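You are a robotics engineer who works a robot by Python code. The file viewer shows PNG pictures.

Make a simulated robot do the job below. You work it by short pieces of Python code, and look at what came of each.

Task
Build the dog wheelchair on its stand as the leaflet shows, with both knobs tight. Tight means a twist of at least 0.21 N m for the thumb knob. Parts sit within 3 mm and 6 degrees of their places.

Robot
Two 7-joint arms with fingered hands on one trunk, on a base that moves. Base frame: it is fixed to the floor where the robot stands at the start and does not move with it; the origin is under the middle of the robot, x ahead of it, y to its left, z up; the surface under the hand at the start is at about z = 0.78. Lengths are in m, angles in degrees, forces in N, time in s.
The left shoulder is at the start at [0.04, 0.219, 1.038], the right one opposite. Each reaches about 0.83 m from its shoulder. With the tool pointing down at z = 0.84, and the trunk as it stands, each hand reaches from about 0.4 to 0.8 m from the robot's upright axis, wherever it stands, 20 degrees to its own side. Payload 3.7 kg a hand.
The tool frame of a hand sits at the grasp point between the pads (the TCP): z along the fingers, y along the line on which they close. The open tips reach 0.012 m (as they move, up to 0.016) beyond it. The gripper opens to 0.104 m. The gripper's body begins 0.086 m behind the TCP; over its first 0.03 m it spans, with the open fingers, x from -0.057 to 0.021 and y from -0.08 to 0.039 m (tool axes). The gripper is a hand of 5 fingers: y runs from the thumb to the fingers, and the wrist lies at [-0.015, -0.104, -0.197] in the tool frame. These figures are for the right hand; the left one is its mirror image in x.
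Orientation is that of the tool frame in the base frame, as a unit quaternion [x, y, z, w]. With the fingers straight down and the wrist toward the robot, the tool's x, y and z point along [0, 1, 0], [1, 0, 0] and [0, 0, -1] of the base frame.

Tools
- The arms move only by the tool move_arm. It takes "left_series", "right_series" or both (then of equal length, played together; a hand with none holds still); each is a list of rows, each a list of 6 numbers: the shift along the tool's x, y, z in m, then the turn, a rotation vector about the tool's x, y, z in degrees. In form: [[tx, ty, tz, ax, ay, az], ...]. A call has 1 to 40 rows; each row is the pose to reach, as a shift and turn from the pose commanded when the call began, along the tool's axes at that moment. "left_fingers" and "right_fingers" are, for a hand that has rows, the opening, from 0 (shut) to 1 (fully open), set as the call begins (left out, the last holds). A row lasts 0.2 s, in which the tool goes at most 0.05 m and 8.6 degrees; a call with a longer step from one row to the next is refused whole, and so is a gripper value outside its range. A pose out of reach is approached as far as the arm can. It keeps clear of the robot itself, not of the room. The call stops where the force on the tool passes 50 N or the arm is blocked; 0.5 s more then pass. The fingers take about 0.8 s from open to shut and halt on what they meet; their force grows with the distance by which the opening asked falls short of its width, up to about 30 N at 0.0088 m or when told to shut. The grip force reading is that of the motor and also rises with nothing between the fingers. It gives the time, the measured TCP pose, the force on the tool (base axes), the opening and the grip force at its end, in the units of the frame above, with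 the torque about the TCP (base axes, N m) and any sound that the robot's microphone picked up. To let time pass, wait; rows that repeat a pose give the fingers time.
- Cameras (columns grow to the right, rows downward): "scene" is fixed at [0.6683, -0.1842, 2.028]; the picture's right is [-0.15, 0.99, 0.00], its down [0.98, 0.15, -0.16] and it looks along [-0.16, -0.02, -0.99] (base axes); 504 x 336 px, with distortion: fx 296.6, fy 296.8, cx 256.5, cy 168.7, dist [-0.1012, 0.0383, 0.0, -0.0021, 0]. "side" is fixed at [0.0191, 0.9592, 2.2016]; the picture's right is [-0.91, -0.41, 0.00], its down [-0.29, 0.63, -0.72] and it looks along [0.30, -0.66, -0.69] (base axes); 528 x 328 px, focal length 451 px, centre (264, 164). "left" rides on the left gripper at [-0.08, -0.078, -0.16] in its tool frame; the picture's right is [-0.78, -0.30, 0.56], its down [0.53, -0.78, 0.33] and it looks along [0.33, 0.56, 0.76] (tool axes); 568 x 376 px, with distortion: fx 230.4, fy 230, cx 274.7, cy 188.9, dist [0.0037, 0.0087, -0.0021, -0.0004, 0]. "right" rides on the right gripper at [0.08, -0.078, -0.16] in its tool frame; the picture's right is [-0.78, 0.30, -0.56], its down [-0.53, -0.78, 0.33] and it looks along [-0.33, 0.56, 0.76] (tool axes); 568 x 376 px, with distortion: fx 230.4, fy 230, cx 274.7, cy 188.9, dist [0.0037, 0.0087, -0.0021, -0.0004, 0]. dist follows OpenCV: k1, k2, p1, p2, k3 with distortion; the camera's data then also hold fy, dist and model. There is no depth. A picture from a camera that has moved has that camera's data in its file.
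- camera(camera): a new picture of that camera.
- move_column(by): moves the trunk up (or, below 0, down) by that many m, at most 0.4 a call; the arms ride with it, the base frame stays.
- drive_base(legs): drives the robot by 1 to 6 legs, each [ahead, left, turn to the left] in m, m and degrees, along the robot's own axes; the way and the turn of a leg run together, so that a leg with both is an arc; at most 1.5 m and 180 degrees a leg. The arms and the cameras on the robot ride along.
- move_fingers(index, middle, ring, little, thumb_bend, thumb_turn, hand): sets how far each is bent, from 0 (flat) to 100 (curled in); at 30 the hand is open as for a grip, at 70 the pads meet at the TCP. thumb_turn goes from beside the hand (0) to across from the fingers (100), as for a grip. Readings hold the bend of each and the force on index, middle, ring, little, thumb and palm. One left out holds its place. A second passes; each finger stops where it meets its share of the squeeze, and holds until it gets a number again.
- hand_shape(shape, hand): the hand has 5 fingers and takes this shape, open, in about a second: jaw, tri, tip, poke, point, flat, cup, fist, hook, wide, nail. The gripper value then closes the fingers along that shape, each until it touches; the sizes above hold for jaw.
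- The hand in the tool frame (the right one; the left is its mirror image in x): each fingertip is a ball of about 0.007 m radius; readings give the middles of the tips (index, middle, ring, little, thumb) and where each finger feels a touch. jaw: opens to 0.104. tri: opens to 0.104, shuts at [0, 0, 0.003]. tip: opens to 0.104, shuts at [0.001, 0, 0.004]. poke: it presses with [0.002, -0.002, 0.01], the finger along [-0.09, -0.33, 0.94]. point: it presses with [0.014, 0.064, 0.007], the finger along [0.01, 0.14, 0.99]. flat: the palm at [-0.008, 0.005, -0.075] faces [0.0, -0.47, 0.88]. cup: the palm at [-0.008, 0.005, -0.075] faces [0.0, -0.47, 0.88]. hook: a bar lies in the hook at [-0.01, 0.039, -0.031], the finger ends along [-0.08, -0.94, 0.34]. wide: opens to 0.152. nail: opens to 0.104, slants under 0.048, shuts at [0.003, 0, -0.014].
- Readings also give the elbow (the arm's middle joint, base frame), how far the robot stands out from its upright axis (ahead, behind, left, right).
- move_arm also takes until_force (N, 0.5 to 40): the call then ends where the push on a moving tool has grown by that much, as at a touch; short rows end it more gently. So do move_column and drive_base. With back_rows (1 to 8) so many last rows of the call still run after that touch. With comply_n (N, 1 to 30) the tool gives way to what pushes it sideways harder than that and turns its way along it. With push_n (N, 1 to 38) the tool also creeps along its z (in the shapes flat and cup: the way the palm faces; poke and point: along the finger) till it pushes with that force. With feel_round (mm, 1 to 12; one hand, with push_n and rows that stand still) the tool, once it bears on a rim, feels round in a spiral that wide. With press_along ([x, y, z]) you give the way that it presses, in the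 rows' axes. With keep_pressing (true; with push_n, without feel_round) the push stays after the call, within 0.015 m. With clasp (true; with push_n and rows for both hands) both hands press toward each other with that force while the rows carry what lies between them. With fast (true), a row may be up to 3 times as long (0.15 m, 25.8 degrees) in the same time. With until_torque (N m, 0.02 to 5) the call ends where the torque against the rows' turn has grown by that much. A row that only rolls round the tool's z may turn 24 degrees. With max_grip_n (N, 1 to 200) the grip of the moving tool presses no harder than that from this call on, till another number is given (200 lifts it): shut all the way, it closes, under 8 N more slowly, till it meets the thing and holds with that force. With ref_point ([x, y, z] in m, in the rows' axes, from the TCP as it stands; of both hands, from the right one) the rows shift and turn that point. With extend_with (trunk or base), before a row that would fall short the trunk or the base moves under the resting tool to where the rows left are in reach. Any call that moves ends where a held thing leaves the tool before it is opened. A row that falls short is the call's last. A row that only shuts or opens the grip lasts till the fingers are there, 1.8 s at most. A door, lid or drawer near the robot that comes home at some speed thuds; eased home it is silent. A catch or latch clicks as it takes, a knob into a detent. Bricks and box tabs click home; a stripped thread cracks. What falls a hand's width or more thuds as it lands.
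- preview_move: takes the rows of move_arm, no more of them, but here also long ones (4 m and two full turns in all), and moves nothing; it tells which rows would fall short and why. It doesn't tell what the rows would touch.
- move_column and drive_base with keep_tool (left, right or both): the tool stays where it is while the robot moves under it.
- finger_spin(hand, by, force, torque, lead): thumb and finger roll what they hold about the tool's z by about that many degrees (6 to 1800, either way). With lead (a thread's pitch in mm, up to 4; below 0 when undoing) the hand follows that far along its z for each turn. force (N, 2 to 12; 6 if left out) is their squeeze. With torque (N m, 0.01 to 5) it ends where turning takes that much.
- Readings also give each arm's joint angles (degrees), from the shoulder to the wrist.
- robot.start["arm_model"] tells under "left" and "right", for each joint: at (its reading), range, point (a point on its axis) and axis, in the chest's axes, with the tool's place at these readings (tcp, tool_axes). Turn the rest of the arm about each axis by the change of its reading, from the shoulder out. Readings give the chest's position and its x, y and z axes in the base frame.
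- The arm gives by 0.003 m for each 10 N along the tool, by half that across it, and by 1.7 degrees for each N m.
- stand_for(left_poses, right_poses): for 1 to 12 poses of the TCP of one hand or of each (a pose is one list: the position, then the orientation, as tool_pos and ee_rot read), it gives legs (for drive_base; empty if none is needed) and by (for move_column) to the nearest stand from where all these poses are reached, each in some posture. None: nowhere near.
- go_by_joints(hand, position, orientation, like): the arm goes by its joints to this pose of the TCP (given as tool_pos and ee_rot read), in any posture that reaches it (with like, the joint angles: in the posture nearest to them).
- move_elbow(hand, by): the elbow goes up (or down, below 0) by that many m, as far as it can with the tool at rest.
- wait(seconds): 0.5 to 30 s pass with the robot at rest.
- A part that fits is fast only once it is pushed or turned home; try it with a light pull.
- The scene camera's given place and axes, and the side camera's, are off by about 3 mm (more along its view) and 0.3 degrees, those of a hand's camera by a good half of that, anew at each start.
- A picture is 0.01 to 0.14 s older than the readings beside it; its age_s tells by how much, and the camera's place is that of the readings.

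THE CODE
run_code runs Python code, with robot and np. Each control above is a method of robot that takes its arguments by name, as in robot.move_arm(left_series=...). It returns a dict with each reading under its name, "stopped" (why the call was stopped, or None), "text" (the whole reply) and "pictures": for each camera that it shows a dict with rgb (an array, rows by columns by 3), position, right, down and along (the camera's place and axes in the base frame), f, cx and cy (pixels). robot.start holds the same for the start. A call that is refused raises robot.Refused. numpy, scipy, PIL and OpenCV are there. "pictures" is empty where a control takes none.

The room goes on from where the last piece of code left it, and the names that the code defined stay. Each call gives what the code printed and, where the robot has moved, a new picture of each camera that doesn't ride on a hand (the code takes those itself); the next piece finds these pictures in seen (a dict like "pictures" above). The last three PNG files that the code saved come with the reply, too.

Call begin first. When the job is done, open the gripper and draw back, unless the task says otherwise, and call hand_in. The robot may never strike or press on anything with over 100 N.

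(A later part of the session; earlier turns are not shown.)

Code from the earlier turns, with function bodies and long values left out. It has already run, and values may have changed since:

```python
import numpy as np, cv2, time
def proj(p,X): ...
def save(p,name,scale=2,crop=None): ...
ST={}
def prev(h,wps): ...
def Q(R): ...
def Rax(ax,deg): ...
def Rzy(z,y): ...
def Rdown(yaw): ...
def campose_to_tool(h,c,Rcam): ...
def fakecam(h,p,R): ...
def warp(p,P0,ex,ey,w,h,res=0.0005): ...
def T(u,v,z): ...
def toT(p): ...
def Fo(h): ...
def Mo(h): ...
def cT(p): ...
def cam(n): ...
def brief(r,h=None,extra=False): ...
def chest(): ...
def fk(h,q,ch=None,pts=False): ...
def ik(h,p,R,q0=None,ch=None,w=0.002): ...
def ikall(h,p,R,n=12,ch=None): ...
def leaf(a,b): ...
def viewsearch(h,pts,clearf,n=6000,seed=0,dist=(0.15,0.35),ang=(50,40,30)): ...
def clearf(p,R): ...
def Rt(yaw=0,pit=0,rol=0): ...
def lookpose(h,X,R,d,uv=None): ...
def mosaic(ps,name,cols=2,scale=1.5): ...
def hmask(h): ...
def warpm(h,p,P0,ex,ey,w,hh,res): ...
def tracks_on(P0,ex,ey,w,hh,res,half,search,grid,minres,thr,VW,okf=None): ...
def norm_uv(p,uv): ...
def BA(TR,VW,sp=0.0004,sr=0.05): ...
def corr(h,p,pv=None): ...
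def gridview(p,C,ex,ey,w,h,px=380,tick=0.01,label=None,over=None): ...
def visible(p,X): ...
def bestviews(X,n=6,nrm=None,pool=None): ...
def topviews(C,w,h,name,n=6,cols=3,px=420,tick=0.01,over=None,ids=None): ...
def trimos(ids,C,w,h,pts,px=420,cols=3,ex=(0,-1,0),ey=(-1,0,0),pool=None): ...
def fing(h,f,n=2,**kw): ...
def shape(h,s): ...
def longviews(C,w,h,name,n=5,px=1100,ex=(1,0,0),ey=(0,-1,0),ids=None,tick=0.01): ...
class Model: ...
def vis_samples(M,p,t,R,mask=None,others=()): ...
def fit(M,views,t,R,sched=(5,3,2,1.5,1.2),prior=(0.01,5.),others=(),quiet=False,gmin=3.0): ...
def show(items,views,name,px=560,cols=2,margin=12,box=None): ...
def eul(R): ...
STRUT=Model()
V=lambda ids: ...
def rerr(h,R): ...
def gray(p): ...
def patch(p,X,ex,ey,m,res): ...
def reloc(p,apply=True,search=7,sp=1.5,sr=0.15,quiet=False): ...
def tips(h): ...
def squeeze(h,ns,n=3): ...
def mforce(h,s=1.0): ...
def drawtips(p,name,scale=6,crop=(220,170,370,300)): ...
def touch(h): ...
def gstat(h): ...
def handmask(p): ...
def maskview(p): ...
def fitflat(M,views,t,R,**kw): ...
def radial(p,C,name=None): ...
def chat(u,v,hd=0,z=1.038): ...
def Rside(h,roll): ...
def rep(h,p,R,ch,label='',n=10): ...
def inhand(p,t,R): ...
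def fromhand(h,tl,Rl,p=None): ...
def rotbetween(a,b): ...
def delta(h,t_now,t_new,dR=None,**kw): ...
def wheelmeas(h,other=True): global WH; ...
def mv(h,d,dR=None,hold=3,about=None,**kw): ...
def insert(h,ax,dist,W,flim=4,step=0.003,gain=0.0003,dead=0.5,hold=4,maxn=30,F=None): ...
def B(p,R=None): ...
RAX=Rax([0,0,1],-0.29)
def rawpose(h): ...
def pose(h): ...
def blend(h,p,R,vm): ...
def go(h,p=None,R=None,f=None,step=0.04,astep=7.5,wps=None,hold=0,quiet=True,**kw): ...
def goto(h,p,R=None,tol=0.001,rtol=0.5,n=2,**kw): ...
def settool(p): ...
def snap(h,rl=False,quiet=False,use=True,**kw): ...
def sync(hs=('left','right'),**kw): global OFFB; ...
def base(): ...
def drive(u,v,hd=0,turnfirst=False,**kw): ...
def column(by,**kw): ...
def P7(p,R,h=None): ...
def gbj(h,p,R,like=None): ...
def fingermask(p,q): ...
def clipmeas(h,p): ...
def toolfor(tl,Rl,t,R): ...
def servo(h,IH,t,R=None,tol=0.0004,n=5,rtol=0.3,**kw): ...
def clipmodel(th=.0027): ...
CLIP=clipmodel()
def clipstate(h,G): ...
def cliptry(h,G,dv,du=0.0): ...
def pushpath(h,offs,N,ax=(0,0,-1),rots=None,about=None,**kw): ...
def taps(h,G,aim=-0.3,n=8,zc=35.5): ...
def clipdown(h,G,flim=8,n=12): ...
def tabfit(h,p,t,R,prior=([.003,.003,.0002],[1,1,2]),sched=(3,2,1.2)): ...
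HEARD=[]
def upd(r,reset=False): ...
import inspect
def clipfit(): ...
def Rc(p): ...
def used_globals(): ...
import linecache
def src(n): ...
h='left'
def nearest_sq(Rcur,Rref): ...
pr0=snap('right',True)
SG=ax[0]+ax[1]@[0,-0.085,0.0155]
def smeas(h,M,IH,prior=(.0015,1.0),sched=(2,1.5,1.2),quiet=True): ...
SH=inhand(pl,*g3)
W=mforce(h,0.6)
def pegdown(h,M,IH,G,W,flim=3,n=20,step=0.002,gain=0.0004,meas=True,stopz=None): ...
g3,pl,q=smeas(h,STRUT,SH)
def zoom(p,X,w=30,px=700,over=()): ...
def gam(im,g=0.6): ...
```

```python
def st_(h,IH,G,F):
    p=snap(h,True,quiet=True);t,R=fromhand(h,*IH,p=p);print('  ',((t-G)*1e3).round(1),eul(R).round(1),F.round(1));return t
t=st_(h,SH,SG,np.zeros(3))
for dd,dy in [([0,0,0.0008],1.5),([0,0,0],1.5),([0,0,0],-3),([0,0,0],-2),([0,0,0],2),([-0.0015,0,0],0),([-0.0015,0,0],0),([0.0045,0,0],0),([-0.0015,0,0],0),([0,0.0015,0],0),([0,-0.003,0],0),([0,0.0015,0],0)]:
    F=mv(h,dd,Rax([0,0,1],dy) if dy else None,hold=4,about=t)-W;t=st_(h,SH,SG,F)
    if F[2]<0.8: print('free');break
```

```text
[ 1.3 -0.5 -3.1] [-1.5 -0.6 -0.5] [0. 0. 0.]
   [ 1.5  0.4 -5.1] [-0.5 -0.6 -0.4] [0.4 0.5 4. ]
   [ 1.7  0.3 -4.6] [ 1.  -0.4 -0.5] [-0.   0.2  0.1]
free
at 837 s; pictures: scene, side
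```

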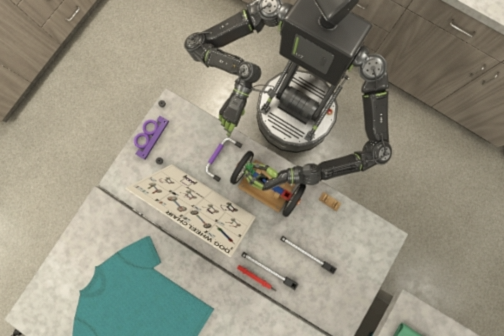

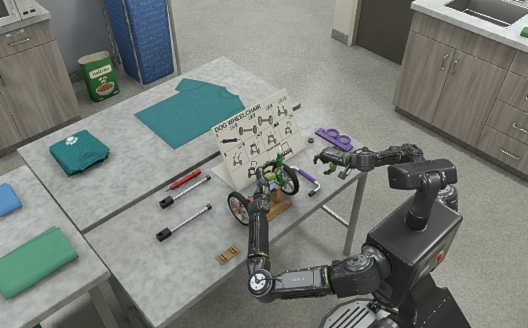

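```python
n0=len(HEARD)
d,F=pegdown(h,STRUT,SH,SG,W,flim=4,n=16,step=0.002)
g3,pl,q=smeas(h,STRUT,SH);print((g3[0]-SG)*1e3,eul(g3[1]))
show([(STRUT,*g3)],[pl,q],'a.png',px=700,margin=15)
```

```text
[ 1.6  0.2 -7.1] [-0.2  0.3  0.4] [8.2, 8.1, 0.0, 0.1, 16.3]
   [ 1.1 -0.6 -8.5] [0.1 0.3 0.4] [8.1, 8.4, 0.1, 0.1, 16.3]
   [  1.1  -0.7 -10.4] [-0.1  0.2  0.1] [8.1, 8.4, 0.0, 0.0, 16.4]
   [  2.   -0.5 -12.7] [-0.1  0.2  0.7] [8.3, 8.0, 0.0, 0.0, 16.6]
   [  1.2  -0.2 -14.7] [0.1 0.1 0.6] [8.0, 8.5, 0.1, 0.0, 16.4]
   [  0.7  -0.8 -16.7] [0.2 0.3 0.8] [8.1, 8.4, 0.0, 0.0, 16.5]
   [  0.8  -0.8 -18.6] [0.6 0.3 0.6] [9.0, 8.0, 0.0, 0.1, 16.9]
   [  0.6  -0.3 -20.8] [ 0.3 -0.1  1.6] [9.1, 8.1, 0.1, 0.0, 16.9]
   [  1.8   0.1 -23.7] [-0.3  0.3  1. ] [9.4, 7.4, 0.0, 0.0, 17.0]
   [  1.8  -0.  -24.8] [-0.3  0.   0.6] [9.4, 7.3, 0.1, 0.0, 17.0]
   [  2.1  -0.2 -26.7] [-0.   0.1  1.3] [9.4, 7.3, 0.0, 0.0, 17.0]
   [  2.2  -0.3 -28.1] [-0.5 -0.1  1.8] [9.4, 7.3, 0.0, 0.1, 16.9]
   [  2.   -0.2 -28.3] [ 0.2 -0.4  4. ] [9.4, 7.4, 0.0, 0.0, 16.6]
[  2.6914   0.0436 -27.7716] [ 0.7  -0.76 -0.53]
at 852 s; pictures: scene, side, a.png
```

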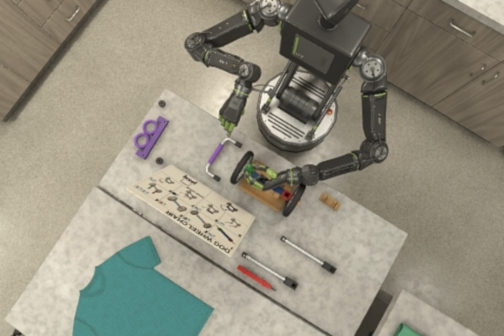

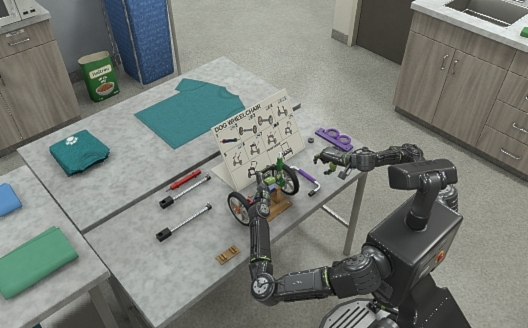

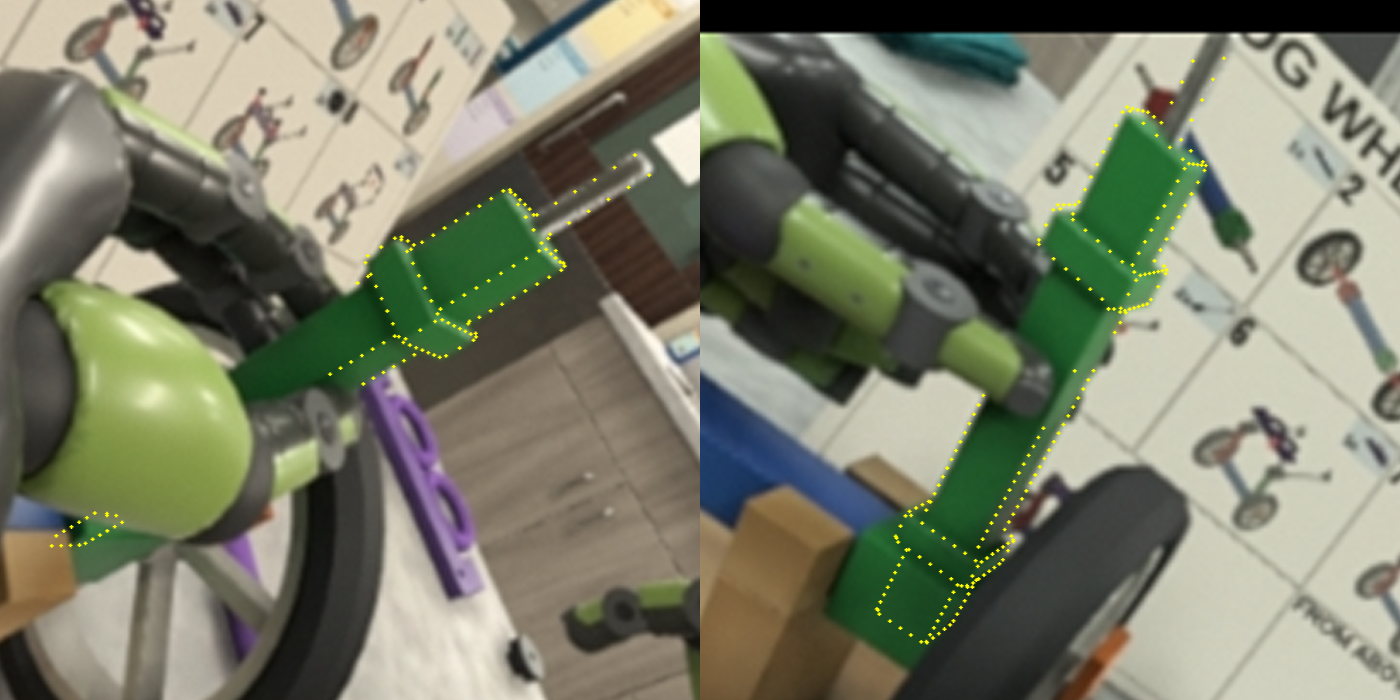

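```python
d,F=pegdown(h,STRUT,SH,SG,W,flim=10,n=6,step=0.0015,gain=0.0002)
print(HEARD[n0:])
for i in range(10):
    F=mv(h,[0,0,0.0015],hold=4)-W;t=st_(h,SH,SG,F)
    if F[2]<-1.0 or t[2]-SG[2]>-0.0255: break
```

```text
**  heard : snap
   [  1.9  -0.6 -28.4] [ 1.  -1.3  5.8] [9.2, 7.5, 0.1, 0.0, 16.0]
   [  2.8  -0.9 -28.5] [-0.9 -0.8  8.4] [8.4, 6.3, 0.0, 0.0, 15.7]
   [  2.6  -1.  -28.9] [ 0.3 -1.1 10.3] [8.6, 6.9, 0.0, 0.0, 15.5]
[(852.8, 'snap')]
   [  2.4  -0.9 -28.7] [ 1.1 -0.7 -0.8] [-0.4 -0.6  8.4]
   [  2.   -1.  -28.3] [ 1.2 -0.6 -0.7] [0.4 0.9 6.4]
   [  2.4  -1.  -28.4] [ 1.1 -0.6 -0.7] [-0.5  0.7  5.1]
   [  2.   -0.6 -28.1] [ 1.  -0.4 -0.5] [ 0.6 -0.4  2.9]
   [  1.9  -0.6 -27.2] [ 1.  -0.5 -0.5] [ 1.2 -0.9  3.6]
   [  1.7  -0.5 -27.3] [ 1.  -0.4 -0.5] [ 1.2 -0.7  2.7]
   [  1.   -0.1 -26. ] [ 1.  -0.3 -0.4] [ 0.3 -0.4 -0.9]
   [  0.9   0.5 -24.2] [ 1.  -0.4 -0.5] [ 0.2  1.1 -2.5]
at 864 s; pictures: scene, side
```

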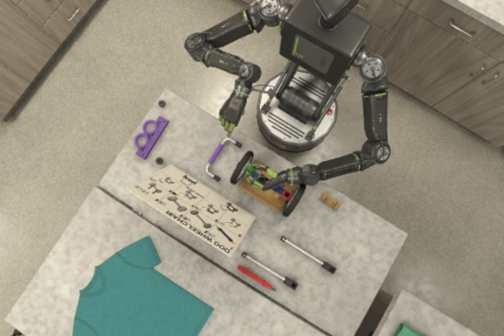

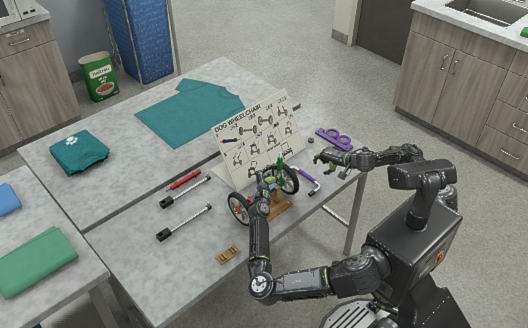

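```python
for i in range(4):
    F=mv(h,[0.0004,-0.0003,-0.0012],hold=4)-W;t=st_(h,SH,SG,F)
    if F[2]>0.7: break
fing(h,0.3,4);gstat(h)
p0,R0=pose(h)
go(h,wps=[(p0+[0,0.035,0.005],R0),(p0+[-0.02,0.07,0.06],R0)],step=0.01,hold=1)
pl=snap('left',True);pr=snap('right',True)
GS=fit(STRUT,[pl,pr],SG+[0.002,0,-0.028],RAX,sched=(3,2,1.2),prior=(.003,2));print(eul(GS[1]),HEARD[n0:])
show([(STRUT,*GS)],[pl,pr],'a.png',px=700,margin=15)
```

```text
[  1.1   0.1 -25.1] [ 1.  -0.4 -0.5] [ 0.   0.5 -2. ]
   [  1.6  -0.4 -26.1] [ 1.  -0.4 -0.5] [ 0.2  0.  -1.9]
   [  1.8  -0.8 -26.8] [ 1.  -0.4 -0.5] [ 0.2  0.1 -2. ]
   [  2.9  -0.9 -27.7] [ 1.  -0.5 -0.5] [-0.5 -0.   0.9]
left t 869.9 z 0.9473 gap 0.0311 ff [0.0, 0.0, 0.0, 0.1, 0.0] tips [[-7, 24, 3], [9, 23, 4], [0, -24, 3]] touch None F [-0.3 -0.8  0.6] M [-0.02 -0.01  0.  ] 
   **  the left wrist leant on something, up to 8 N : 
reloc left n 89 med 0.07 dx [-1.23  0.35 -0.62 -0.05  0.02 -0.01]
reloc right n 153 med 0.07 dx [-0.54  0.34 -0.25 -0.02  0.09 -0.05]
fit n 324 med 0.33 inl 0.68 t [ 0.548  -0.0261  0.8552] d [ 1.65  0.62  0.42  0.11 -1.19  1.07] sd [0.24 0.12 0.09 0.06 0.1  0.35]
[ 0.78 -1.19  0.1 ] [(852.8, 'snap')]
at 873 s; pictures: scene, side, a.png
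```

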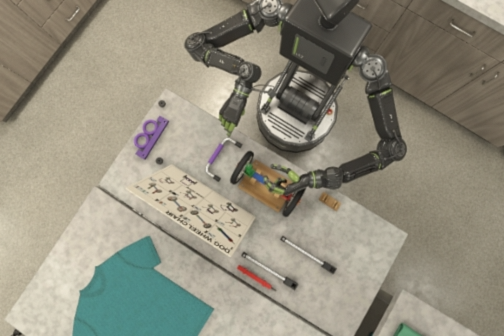

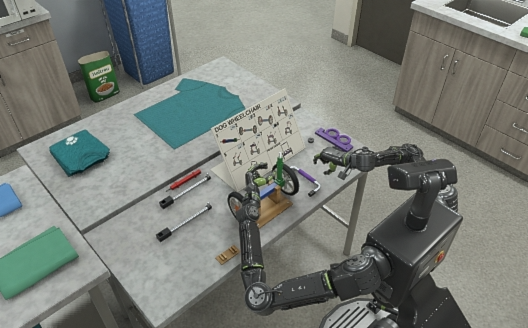

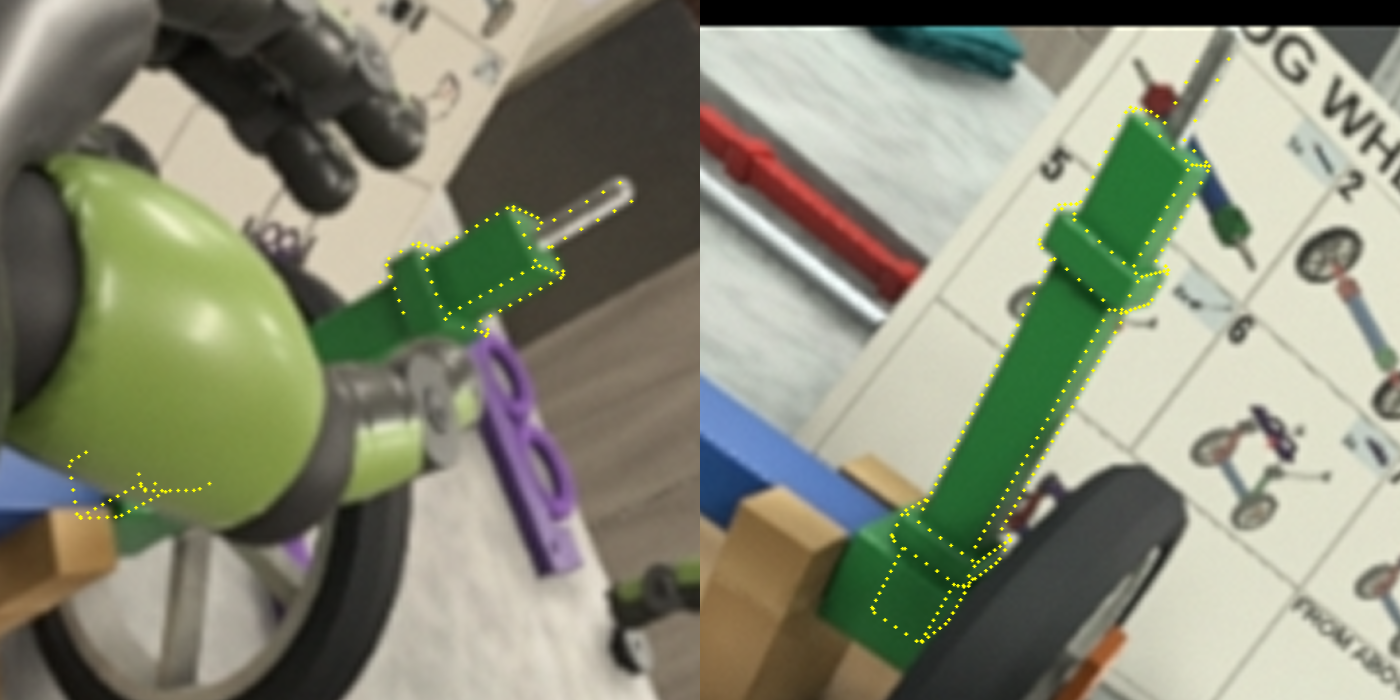

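```python
p0,R0=pose(h)
go(h,wps=[(p0+[-0.02,-0.005,0.06],R0),([0.50,0.22,1.10],Rt(-10,0,-50)),([0.52,0.30,1.0],Rt(-15,0,-45))],step=0.02,hold=1)
pl=snap('left',True)
go(h,[0.53,0.29,0.90],Rt(-25,10,-50),step=0.02,hold=1)
pl2=snap('left',True)
mosaic([pl,pl2],'a.png',2,1.25)
GLn=np.array([0.547,0.058+0.1363,0.8648])
cl=fit(CLIP,[pl,pl2],GLn+[0,0,0.0255],RAX,sched=(3,2,1.2),prior=(.003,3));print(eul(cl[1]))
show([(CLIP,*cl)],[pl,pl2],'b.png',px=600,margin=25)
```

```text
reloc left n 89 med 0.14 dx [-0.12  1.78  0.46  0.02 -0.03 -0.03]
reloc left n 58 med 0.13 dx [-0.56 -0.44  0.42 -0.06  0.01 -0.02]
fit n 173 med 0.38 inl 0.62 t [0.5464 0.1959 0.8907] d [-0.55  1.59  0.39 -1.82 -2.97  2.36] sd [0.28 0.54 0.5  0.61 0.41 0.95]
[ 2.12 -2.94 -1.87]
at 879 s; pictures: scene, side, a.png, b.png
```

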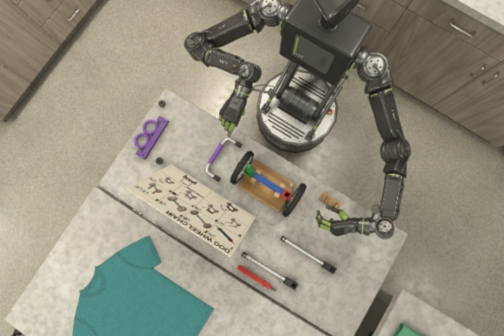

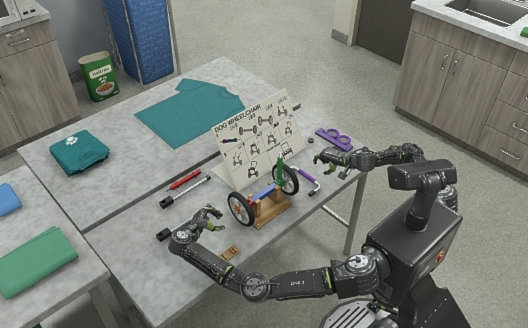

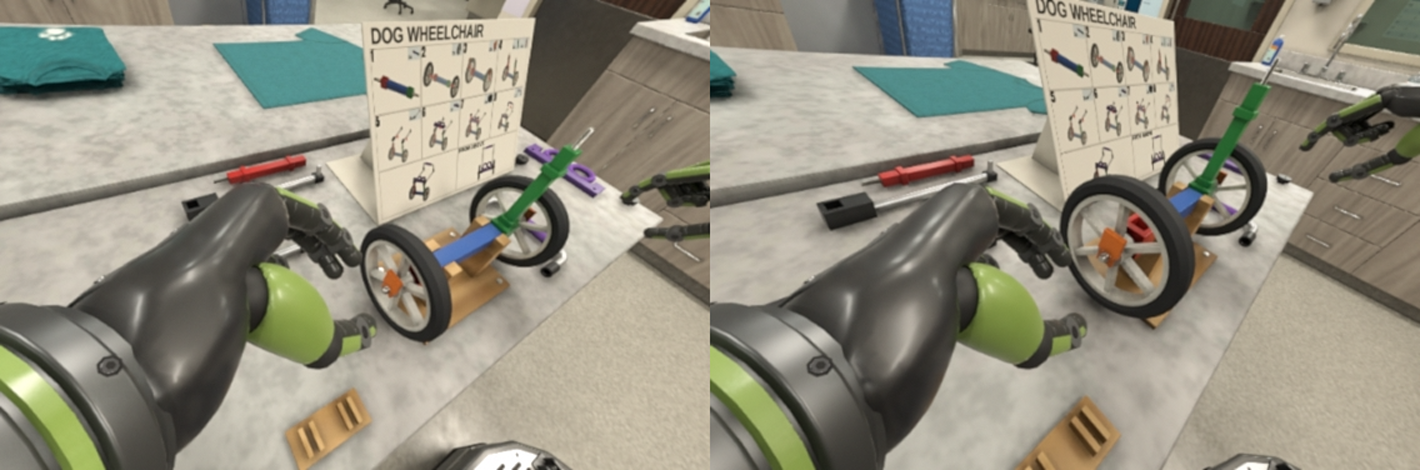

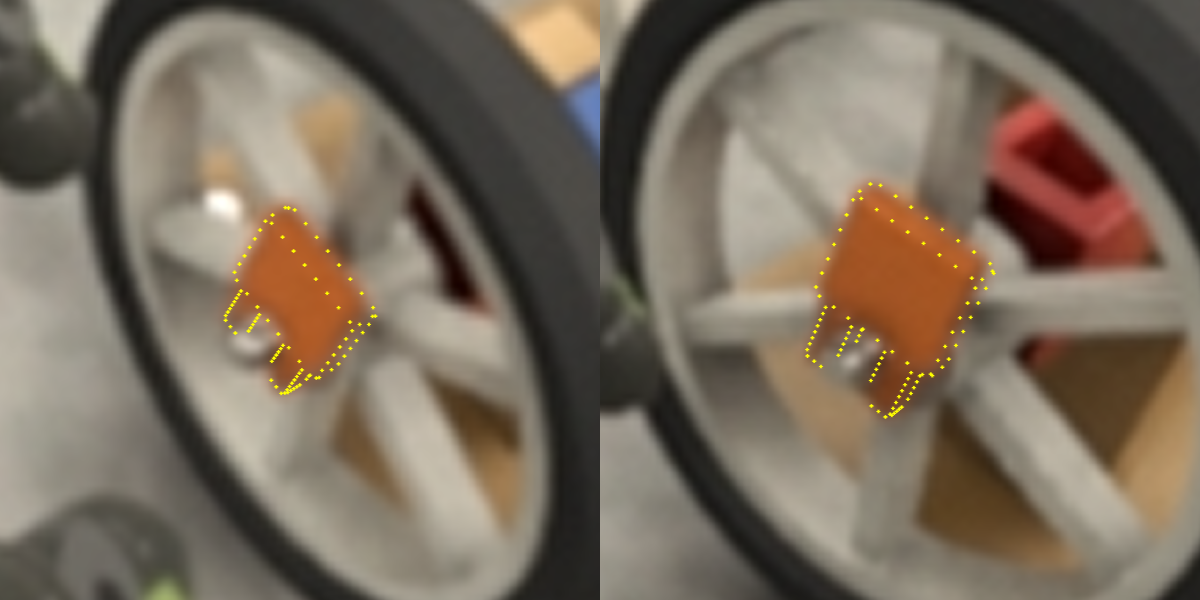

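```python
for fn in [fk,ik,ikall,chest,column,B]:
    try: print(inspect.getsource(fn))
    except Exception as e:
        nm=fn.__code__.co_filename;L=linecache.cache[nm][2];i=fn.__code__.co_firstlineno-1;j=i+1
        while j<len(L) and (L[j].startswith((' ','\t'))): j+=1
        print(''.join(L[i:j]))
print([ (j['range']) for j in robot.start['arm_model']['right']['joints']] if 'joints' in robot.start['arm_model']['right'] else robot.start['arm_model']['right'])
```

```text
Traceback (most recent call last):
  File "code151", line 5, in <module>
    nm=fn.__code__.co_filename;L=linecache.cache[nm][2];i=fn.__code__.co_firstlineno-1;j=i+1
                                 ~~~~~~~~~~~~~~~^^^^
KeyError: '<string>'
at 879 s; pictures: none, as the robot has not moved
```

```python
def fsrc(name):
    out=None
    for n in range(1000):
        k='code%d'%n
        if k not in linecache.cache: continue
        L=linecache.cache[k][2]
        for i,l in enumerate(L):
            if l.startswith('def '+name+'('):
                j=i+1
                while j<len(L) and L[j].startswith((' ','\t')): j+=1
                out=''.join(L[i:j])
    print(out)
for n in ['fk','ik','ikall','chest','column','B','fit','vis_samples','show','reloc','sync','snap','delta','goto','pushpath','gbj']: fsrc(n)
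```

```text
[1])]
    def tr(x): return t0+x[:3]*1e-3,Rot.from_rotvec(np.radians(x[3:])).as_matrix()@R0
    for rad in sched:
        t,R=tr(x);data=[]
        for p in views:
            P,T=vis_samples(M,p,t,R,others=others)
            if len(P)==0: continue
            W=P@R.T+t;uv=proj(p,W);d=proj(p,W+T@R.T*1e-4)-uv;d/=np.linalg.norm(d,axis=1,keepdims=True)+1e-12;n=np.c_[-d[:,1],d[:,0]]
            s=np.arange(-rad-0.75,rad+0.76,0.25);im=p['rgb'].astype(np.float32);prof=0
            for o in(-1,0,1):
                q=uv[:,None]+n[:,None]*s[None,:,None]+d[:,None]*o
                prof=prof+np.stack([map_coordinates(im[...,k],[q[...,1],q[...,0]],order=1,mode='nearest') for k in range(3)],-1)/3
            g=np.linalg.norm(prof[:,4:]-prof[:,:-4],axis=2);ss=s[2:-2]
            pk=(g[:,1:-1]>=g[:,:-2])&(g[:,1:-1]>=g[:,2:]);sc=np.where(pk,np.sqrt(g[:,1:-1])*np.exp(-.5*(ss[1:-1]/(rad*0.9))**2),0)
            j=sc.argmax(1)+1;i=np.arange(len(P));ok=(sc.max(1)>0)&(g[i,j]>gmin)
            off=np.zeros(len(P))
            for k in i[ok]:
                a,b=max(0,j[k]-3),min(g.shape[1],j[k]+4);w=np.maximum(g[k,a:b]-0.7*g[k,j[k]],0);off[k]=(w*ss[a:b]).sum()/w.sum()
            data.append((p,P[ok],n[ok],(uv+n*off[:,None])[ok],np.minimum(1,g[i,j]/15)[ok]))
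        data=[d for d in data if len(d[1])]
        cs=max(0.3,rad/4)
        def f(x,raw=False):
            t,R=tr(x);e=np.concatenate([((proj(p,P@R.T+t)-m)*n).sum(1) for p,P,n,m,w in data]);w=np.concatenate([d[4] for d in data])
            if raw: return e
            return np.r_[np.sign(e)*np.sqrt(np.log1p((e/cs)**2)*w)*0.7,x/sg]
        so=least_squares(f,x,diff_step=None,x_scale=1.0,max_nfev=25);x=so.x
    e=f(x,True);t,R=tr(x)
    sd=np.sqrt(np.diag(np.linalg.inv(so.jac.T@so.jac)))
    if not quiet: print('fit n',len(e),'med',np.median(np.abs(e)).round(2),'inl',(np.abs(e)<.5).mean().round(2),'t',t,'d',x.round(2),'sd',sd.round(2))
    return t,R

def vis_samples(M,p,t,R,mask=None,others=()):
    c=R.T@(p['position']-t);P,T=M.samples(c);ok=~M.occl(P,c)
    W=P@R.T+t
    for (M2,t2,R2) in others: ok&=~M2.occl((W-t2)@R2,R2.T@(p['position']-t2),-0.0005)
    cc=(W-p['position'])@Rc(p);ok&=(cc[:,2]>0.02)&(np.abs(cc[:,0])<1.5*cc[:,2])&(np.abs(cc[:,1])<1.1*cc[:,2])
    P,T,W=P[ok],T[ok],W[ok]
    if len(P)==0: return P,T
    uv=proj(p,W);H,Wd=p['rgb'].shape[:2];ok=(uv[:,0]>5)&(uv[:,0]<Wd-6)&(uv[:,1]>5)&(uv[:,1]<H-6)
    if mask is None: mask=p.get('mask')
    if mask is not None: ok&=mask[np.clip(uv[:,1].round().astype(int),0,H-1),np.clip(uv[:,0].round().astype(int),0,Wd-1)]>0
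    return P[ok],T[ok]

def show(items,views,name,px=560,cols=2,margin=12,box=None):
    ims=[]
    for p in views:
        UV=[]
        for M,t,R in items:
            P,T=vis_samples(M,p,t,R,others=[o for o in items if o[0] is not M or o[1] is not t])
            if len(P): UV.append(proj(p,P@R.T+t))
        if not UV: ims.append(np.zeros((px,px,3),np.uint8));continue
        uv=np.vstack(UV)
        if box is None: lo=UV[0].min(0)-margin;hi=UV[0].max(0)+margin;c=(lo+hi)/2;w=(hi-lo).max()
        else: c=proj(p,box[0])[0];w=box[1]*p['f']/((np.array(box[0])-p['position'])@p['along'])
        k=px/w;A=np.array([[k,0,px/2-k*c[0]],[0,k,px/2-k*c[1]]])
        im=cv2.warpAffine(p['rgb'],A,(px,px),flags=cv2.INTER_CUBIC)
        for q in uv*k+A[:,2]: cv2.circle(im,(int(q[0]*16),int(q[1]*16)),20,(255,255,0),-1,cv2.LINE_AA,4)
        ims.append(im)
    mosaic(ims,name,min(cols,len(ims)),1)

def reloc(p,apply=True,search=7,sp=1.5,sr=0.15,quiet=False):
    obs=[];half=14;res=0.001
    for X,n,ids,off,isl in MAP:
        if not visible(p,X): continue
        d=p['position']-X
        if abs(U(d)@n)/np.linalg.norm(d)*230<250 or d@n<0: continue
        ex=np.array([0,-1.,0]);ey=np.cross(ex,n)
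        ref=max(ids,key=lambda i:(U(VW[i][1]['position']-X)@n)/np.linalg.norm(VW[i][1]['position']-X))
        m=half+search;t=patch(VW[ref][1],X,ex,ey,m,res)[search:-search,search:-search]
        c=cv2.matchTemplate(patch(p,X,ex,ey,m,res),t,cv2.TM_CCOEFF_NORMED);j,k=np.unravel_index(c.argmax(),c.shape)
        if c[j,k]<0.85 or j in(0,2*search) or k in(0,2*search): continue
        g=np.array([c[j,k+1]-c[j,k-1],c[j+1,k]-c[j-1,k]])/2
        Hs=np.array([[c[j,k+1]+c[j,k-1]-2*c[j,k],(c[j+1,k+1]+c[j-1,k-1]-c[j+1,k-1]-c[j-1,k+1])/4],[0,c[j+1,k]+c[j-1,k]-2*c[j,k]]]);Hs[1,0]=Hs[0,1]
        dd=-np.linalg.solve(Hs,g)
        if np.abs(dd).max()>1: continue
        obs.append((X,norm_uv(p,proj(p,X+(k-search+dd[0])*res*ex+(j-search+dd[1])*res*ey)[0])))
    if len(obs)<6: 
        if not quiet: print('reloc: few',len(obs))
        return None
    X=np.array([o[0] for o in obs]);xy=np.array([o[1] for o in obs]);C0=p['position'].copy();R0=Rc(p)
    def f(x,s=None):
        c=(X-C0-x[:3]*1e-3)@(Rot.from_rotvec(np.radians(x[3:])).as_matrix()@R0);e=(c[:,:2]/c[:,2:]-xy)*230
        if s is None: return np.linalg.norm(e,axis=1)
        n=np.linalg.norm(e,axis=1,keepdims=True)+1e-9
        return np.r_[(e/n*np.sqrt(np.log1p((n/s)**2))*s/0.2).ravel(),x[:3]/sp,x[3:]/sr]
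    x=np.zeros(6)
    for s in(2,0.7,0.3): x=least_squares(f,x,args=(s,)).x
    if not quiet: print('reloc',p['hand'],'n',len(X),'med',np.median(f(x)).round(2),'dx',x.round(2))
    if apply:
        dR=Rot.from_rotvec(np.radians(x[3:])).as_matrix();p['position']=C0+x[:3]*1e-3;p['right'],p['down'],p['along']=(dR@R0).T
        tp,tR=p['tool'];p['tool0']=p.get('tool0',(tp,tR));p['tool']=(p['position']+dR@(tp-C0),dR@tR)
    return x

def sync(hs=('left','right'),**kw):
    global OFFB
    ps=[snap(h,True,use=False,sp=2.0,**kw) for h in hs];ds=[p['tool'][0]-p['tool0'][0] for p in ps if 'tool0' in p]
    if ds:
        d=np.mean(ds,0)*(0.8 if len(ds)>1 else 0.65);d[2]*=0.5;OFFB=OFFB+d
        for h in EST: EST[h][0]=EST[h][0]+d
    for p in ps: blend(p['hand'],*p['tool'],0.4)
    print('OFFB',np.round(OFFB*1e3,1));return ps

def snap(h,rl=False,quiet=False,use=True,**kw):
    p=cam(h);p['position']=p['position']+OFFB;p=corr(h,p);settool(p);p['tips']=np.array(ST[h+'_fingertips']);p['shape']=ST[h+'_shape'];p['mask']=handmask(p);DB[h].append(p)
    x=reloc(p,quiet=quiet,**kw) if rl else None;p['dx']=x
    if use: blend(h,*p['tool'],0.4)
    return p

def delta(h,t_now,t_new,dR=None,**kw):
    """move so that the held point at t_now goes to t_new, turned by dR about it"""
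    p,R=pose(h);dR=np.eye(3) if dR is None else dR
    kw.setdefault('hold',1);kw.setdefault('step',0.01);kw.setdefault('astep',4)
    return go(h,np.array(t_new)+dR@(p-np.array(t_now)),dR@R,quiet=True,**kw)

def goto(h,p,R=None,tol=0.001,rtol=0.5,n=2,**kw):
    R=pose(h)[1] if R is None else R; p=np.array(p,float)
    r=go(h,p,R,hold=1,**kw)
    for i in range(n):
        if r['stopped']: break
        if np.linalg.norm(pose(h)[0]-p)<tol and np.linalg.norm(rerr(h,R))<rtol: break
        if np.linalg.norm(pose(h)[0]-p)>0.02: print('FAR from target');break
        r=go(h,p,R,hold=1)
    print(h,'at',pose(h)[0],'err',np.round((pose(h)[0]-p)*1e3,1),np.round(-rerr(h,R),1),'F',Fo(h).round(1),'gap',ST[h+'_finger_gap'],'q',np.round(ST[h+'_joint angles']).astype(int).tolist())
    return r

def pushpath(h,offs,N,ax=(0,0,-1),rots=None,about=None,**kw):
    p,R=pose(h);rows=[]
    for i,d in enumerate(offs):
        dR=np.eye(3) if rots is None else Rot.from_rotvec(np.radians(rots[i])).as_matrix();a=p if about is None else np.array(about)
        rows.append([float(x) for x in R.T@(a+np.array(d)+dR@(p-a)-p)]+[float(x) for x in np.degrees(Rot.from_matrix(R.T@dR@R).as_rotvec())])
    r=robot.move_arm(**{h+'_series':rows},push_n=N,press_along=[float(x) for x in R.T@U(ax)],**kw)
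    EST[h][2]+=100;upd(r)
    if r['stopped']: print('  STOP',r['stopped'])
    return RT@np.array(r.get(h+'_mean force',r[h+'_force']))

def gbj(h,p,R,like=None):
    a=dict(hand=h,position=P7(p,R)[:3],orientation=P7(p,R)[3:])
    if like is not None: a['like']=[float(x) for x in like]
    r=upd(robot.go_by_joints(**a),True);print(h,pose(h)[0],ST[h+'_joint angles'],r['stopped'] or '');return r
at 879 s; pictures: none, as the robot has not moved
```

```python
for n in ['fk','ik','ikall','chest','column','B']: fsrc(n)
print(fk('right',np.array(ST['right_joint angles']),chest(),True))
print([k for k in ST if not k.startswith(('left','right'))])
```

```text
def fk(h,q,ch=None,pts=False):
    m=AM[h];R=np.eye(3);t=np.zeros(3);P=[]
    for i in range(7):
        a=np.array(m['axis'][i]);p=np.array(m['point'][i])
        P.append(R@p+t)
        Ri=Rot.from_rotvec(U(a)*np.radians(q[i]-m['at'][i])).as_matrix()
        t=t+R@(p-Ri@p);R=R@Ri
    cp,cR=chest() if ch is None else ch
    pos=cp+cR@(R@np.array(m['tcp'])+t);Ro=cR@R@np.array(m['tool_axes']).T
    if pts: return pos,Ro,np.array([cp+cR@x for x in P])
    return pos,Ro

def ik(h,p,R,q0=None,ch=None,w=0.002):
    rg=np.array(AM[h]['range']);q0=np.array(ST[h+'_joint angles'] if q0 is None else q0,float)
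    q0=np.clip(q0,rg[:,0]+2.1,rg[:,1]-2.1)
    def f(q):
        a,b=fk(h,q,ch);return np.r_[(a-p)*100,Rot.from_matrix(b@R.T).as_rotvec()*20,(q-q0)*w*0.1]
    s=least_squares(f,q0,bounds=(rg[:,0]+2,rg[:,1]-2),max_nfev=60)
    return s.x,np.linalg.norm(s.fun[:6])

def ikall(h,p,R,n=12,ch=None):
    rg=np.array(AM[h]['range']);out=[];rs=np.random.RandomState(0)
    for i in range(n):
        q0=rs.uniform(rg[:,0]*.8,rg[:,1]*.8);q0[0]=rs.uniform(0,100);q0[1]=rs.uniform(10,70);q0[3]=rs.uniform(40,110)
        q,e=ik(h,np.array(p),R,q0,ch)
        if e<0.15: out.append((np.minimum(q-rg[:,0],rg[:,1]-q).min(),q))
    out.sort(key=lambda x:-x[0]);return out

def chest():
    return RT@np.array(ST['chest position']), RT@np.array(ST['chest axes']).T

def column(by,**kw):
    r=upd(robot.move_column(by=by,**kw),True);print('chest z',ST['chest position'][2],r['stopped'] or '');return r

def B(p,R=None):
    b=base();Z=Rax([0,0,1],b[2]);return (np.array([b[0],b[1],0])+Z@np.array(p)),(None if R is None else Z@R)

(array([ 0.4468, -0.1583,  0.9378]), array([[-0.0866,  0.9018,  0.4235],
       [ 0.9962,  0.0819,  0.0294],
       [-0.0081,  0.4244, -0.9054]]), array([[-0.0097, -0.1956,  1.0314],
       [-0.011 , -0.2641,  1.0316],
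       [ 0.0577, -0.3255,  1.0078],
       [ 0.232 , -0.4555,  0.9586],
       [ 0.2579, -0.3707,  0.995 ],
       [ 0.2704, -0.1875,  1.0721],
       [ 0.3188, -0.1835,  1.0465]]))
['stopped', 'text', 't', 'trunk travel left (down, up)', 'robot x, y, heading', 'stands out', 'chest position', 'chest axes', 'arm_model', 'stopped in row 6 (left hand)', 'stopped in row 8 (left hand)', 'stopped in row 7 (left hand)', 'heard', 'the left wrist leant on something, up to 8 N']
at 879 s; pictures: none, as the robot has not moved
```

```python
def seg(a,b,ds=0.01):
    a=np.array(a,float);b=np.array(b,float);n=max(2,int(np.linalg.norm(b-a)/ds)+1);return a+np.linspace(0,1,n)[:,None]*(b-a)
th=np.radians(np.arange(0,360,8))
OBS={}
for nm,v in (('wheelL',0.178),('wheelR',-0.062)):
    OBS[nm]=(np.c_[0.546+0.065*np.cos(th),np.full(len(th),v),0.865+0.065*np.sin(th)],0.012)
OBS['green']=(seg([0.547,-0.027,0.86],[0.545,-0.027,1.035]),0.013)
OBS['axle']=(seg([0.546,-0.09,0.867],[0.546,0.205,0.867]),0.022)
OBS['leaflet']=(np.array([[0.2289+0.5762*z,v,z] for z in np.linspace(0.78,1.046,20) for v in np.linspace(-0.35,0.083,30)]),0.002)
OBS['table']=(np.array([[u,v,0.775] for u in np.arange(0.413,0.93,0.02) for v in np.arange(-0.555,0.57,0.02)]),0.005)
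def dseg(X,a,b):
    d=b-a;t=np.clip((X-a)@d/(d@d+1e-12),0,1);return np.linalg.norm(X-a-t[:,None]*d,axis=1).min()
def caps(h,q,ch=None):
    p,R,P=fk(h,np.array(q,float),ch,True);sx=1 if h=='right' else -1
    T=lambda x:p+R@np.array([x[0]*sx,x[1],x[2]])
    return {'upper':(P[1],P[3],0.058),'fore':(P[3],P[5],0.05),'wrist':(P[5],P[6],0.045),'hand':(P[6],T([-0.015,-0.04,-0.14]),0.036),'cam':(T([0.08,-0.078,-0.16]),T([0.09,-0.095,-0.18]),0.028),'brk':(T([0.09,-0.095,-0.18]),P[6],0.015)}
def armclear(h,q=None,ch=None,n=3,skip=()):
    q=ST[h+'_joint angles'] if q is None else q
    o=[(dseg(X,a,b)-r-ro,k,nm) for k,(a,b,r) in caps(h,q,ch).items() for nm,(X,ro) in OBS.items() if nm not in skip]
    o.sort();return [(int(d*1e3),k,nm) for d,k,nm in o[:n]]
def family(h,p,R,ch,br=-1,n=14,label=''):
    o=ikall(h,np.array(p,float),R,n=n,ch=ch);out=[]
    for m,q in o:
        if br and np.sign(q[5])!=br: continue
        e=fk(h,q,ch,True)[2][3];out.append((round(e[2],2),int(m),q.round().astype(int).tolist(),armclear(h,q,ch,1)[0]))
    out.sort();print(label,h)
    for x in ([out[0],out[len(out)//2],out[-1]] if len(out)>3 else out): print('    ',x)
rs=np.array([0.8885,0.2236,0.796])
for b in [(0.12,0.45,0,1.04),(0.12,0.55,0,1.04),(0.12,0.5,0,1.12),(0.15,0.35,15,1.1),(0.18,0.3,25,1.1)]:
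    family('right',rs,Rt(0,7,0),chat(*b),label=b)
```

```text
(0.12, 0.45, 0, 1.04) right
     (np.float64(0.97), 20, [73, 2, 3, 22, 0, -52, -4], (-3, 'fore', 'wheelL'))
     (np.float64(0.98), 20, [75, -3, 29, 22, -22, -51, -10], (7, 'fore', 'wheelL'))
     (np.float64(0.99), 20, [80, 12, -65, 22, 57, -45, 12], (-1, 'fore', 'wheelL'))
(0.12, 0.55, 0, 1.04) right
(0.12, 0.5, 0, 1.12) right
(0.15, 0.35, 15, 1.1) right
     (np.float64(0.89), 25, [46, 3, 11, 65, -9, -67, 3], (-52, 'upper', 'wheelL'))
     (np.float64(0.94), 51, [52, 29, -36, 65, 22, -63, 35], (2, 'upper', 'axle'))
     (np.float64(1.13), 12, [98, 32, -134, 65, 63, -32, 77], (60, 'upper', 'green'))
(0.18, 0.3, 25, 1.1) right
     (np.float64(0.85), 25, [36, 2, 18, 84, -13, -75, 4], (-65, 'upper', 'wheelL'))
     (np.float64(0.91), 5, [49, -18, 49, 84, -31, -65, -22], (20, 'fore', 'axle'))
     (np.float64(1.03), 54, [68, 53, -80, 84, 36, -60, 70], (-47, 'upper', 'green'))
at 879 s; pictures: none, as the robot has not moved
```

```python
for b in [(0.12,0.55,15,1.1),(0.12,0.6,25,1.1),(0.12,0.62,30,1.15),(0.12,0.55,25,1.18),(0.12,0.68,35,1.1),(0.10,0.66,45,1.15)]:
    family('right',rs,Rt(0,7,0),chat(*b),label=b)
print(ST['trunk travel left (down, up)'],ST['stands out'])
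sc=seen['scene'];print(sc.keys())
```

```text
(0.12, 0.55, 15, 1.1) right
     (np.float64(0.94), 43, [52, 24, 18, 45, 11, -59, -17], (21, 'fore', 'wheelL'))
     (np.float64(0.98), 32, [66, 9, 65, 45, -25, -56, -41], (68, 'fore', 'wheelL'))
     (np.float64(1.04), 43, [73, 50, -82, 45, 75, -35, 17], (29, 'fore', 'wheelL'))
(0.12, 0.6, 25, 1.1) right
     (np.float64(0.93), 48, [38, 43, 18, 51, 30, -60, -15], (20, 'fore', 'wheelL'))
     (np.float64(0.98), 45, [64, 22, 77, 51, -24, -62, -53], (76, 'fore', 'leaflet'))
     (np.float64(1.07), 35, [84, 24, 112, 51, -55, -49, -72], (76, 'fore', 'leaflet'))
(0.12, 0.62, 30, 1.15) right
     (np.float64(0.97), 42, [37, 39, 47, 44, 17, -57, -34], (61, 'fore', 'wheelL'))
     (np.float64(1.02), 42, [59, 31, 86, 44, -20, -57, -59], (76, 'fore', 'leaflet'))
     (np.float64(1.09), 42, [53, 73, -77, 44, 103, -23, -5], (67, 'fore', 'wheelL'))
(0.12, 0.55, 25, 1.18) right
     (np.float64(0.98), 45, [35, 35, 19, 47, 24, -50, -14], (26, 'fore', 'wheelL'))
     (np.float64(1.04), 45, [38, 54, -32, 47, 55, -36, 10], (32, 'fore', 'wheelL'))
     (np.float64(1.11), 25, [78, 20, 121, 47, -51, -39, -76], (76, 'fore', 'leaflet'))
(0.12, 0.68, 35, 1.1) right
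     (np.float64(0.96), 35, [38, 51, 58, 37, 17, -62, -42], (76, 'fore', 'wheelL'))
     (np.float64(1.01), 35, [62, 47, 93, 37, -26, -61, -62], (76, 'fore', 'leaflet'))
     (np.float64(1.06), 35, [40, 82, -62, 37, 122, -31, -26], (70, 'fore', 'wheelL'))
(0.1, 0.66, 45, 1.15) right
     (np.float64(1.02), 23, [10, 62, 52, 25, 49, -48, -40], (76, 'fore', 'leaflet'))
     (np.float64(1.03), 23, [6, 64, 43, 25, 61, -46, -38], (76, 'fore', 'leaflet'))
     (np.float64(1.06), 23, [51, 61, 121, 25, -37, -51, -67], (76, 'fore', 'leaflet'))
[-0.268, 0.204] [0.637, 0.412, 0.605, 0.479]
dict_keys(['position', 'right', 'down', 'along', 'f', 'cx', 'cy', 'fy', 'dist', 'model', 'age_s', 'rgb'])
at 879 s; pictures: none, as the robot has not moved
```

```python
go('left',wps=[([0.50,0.32,1.0],None),B([0.42,0.33,1.08],Rt(0,0,-10))],step=0.03)
go('right',wps=[([0.43,-0.19,1.03],None),B([0.42,-0.22,1.08],Rt(-15,0,0))],step=0.03)
column(0.07)
drive(-0.03,0.62,32)
drive(0.10,0.62,32)
shape('right','tri');fing('right',0.25,3,max_grip_n=4)
print(pose('right')[0],pose('left')[0],chest()[0],armclear('right'))
pl,pr=sync();mosaic([pl,pr],'a.png',2,1.25)
```

```text
chest z 1.1086 
base [-0.0359  0.62   31.8   ] 
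base [ 0.1053  0.616  32.1   ] 
[0.581  0.6562 1.1538] [0.2859 1.1178 1.1493] [0.1049 0.6192 1.109 ] [(255, 'upper', 'wheelL'), (264, 'fore', 'wheelL'), (283, 'upper', 'axle')]
reloc: few 0
reloc right n 8 med 0.19 dx [ 1.72 -1.17 -1.38 -0.01 -0.01 -0.01]
OFFB [ 0.8 -1.4 -0.1]
at 897 s; pictures: scene, side, a.png
```

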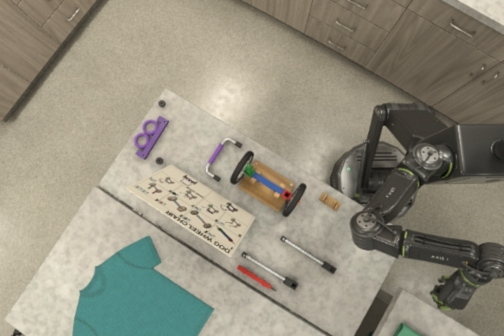

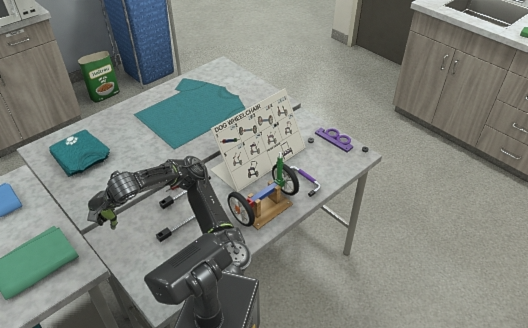

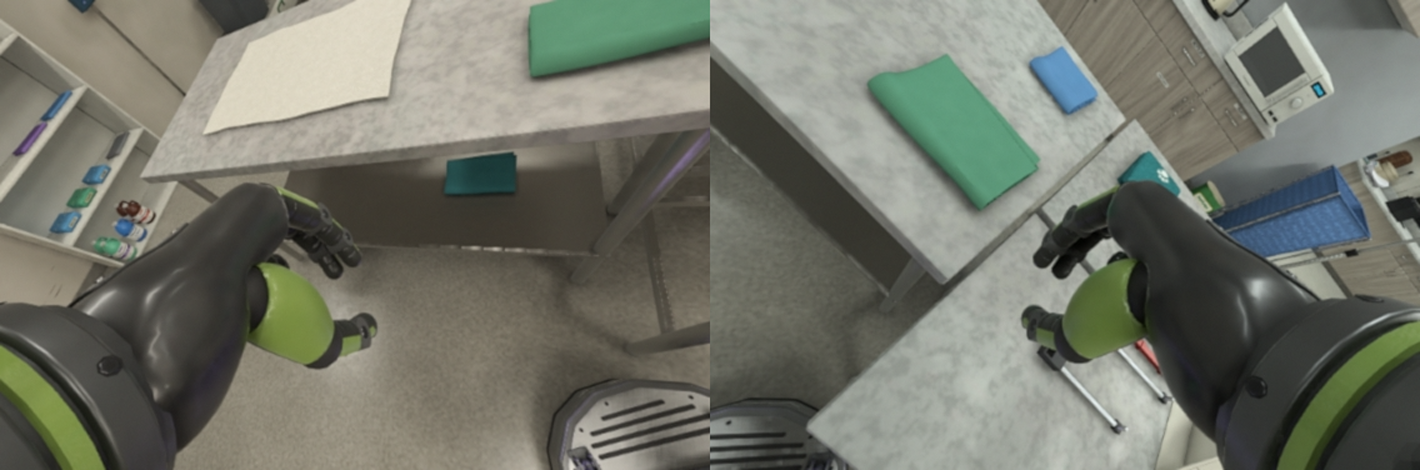

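```python
h='right';Rr=Rt(0,7,0)
wps=[([0.68,0.42,1.10],Rt(5,5,0)),([0.80,0.28,0.98],Rr),(rs+[-0.005,0,0.09],Rr)]
x=prev(h,wps+[(rs,Rr)])
for w_ in wps:
    go(h,*w_,step=0.03,hold=1);print(pose(h)[0],ST['right_joint angles'],armclear(h),chest()[0])
pr,=sync(('right',))
Rg=Rzy([0,1,0],[0,0,1])
rr=fit(STRUT,[pr],np.array([0.8885,0.1266,0.791]),Rg,sched=(3,2,1.2),prior=([.003,.003,.0003],[0.3,0.3,2]));print(rr[1].round(3))
show([(STRUT,*rr)],[pr],'a.png',px=700,margin=25);save(pr,'b.png',2)
```

```text
every row is in reach
right fingertips at the last pose, as now bent (base frame): [[0.928, -0.135, 0.792], [0.921, -0.15, 0.793], [0.884, -0.152, 0.849], [0.877, -0.162, 0.855], [0.887, -0.126, 0.789]]
[0.6788 0.4149 1.0971] [109.1, 92.1, -71.0, 116.3, 74.2, -96.2, 44.4] [(145, 'upper', 'wheelL'), (153, 'fore', 'wheelL'), (187, 'upper', 'green')] [0.1058 0.6176 1.1092]
[0.8007 0.2815 0.9825] [95.5, 98.2, -83.1, 90.2, 70.3, -62.1, 27.0] [(141, 'fore', 'wheelL'), (145, 'upper', 'wheelL'), (183, 'hand', 'leaflet')] [0.1055 0.619  1.1045]
[0.883  0.2247 0.8861] [85.2, 85.2, -91.9, 57.2, 89.1, -40.4, 5.8] [(87, 'wrist', 'leaflet'), (93, 'hand', 'leaflet'), (102, 'fore', 'leaflet')] [0.1059 0.6189 1.1045]
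reloc: few 0
OFFB [ 0.8 -1.4 -0.1]
fit n 209 med 0.28 inl 0.68 t [0.8886 0.1256 0.7908] d [ 0.08 -1.01 -0.25 -0.14 -0.39 -0.35] sd [0.16 0.15 0.27 0.24 0.25 0.12]
[[-1.    -0.007  0.006]
 [ 0.006  0.003  1.   ]
 [-0.007  1.    -0.002]]
at 903 s; pictures: scene, side, a.png, b.png
```

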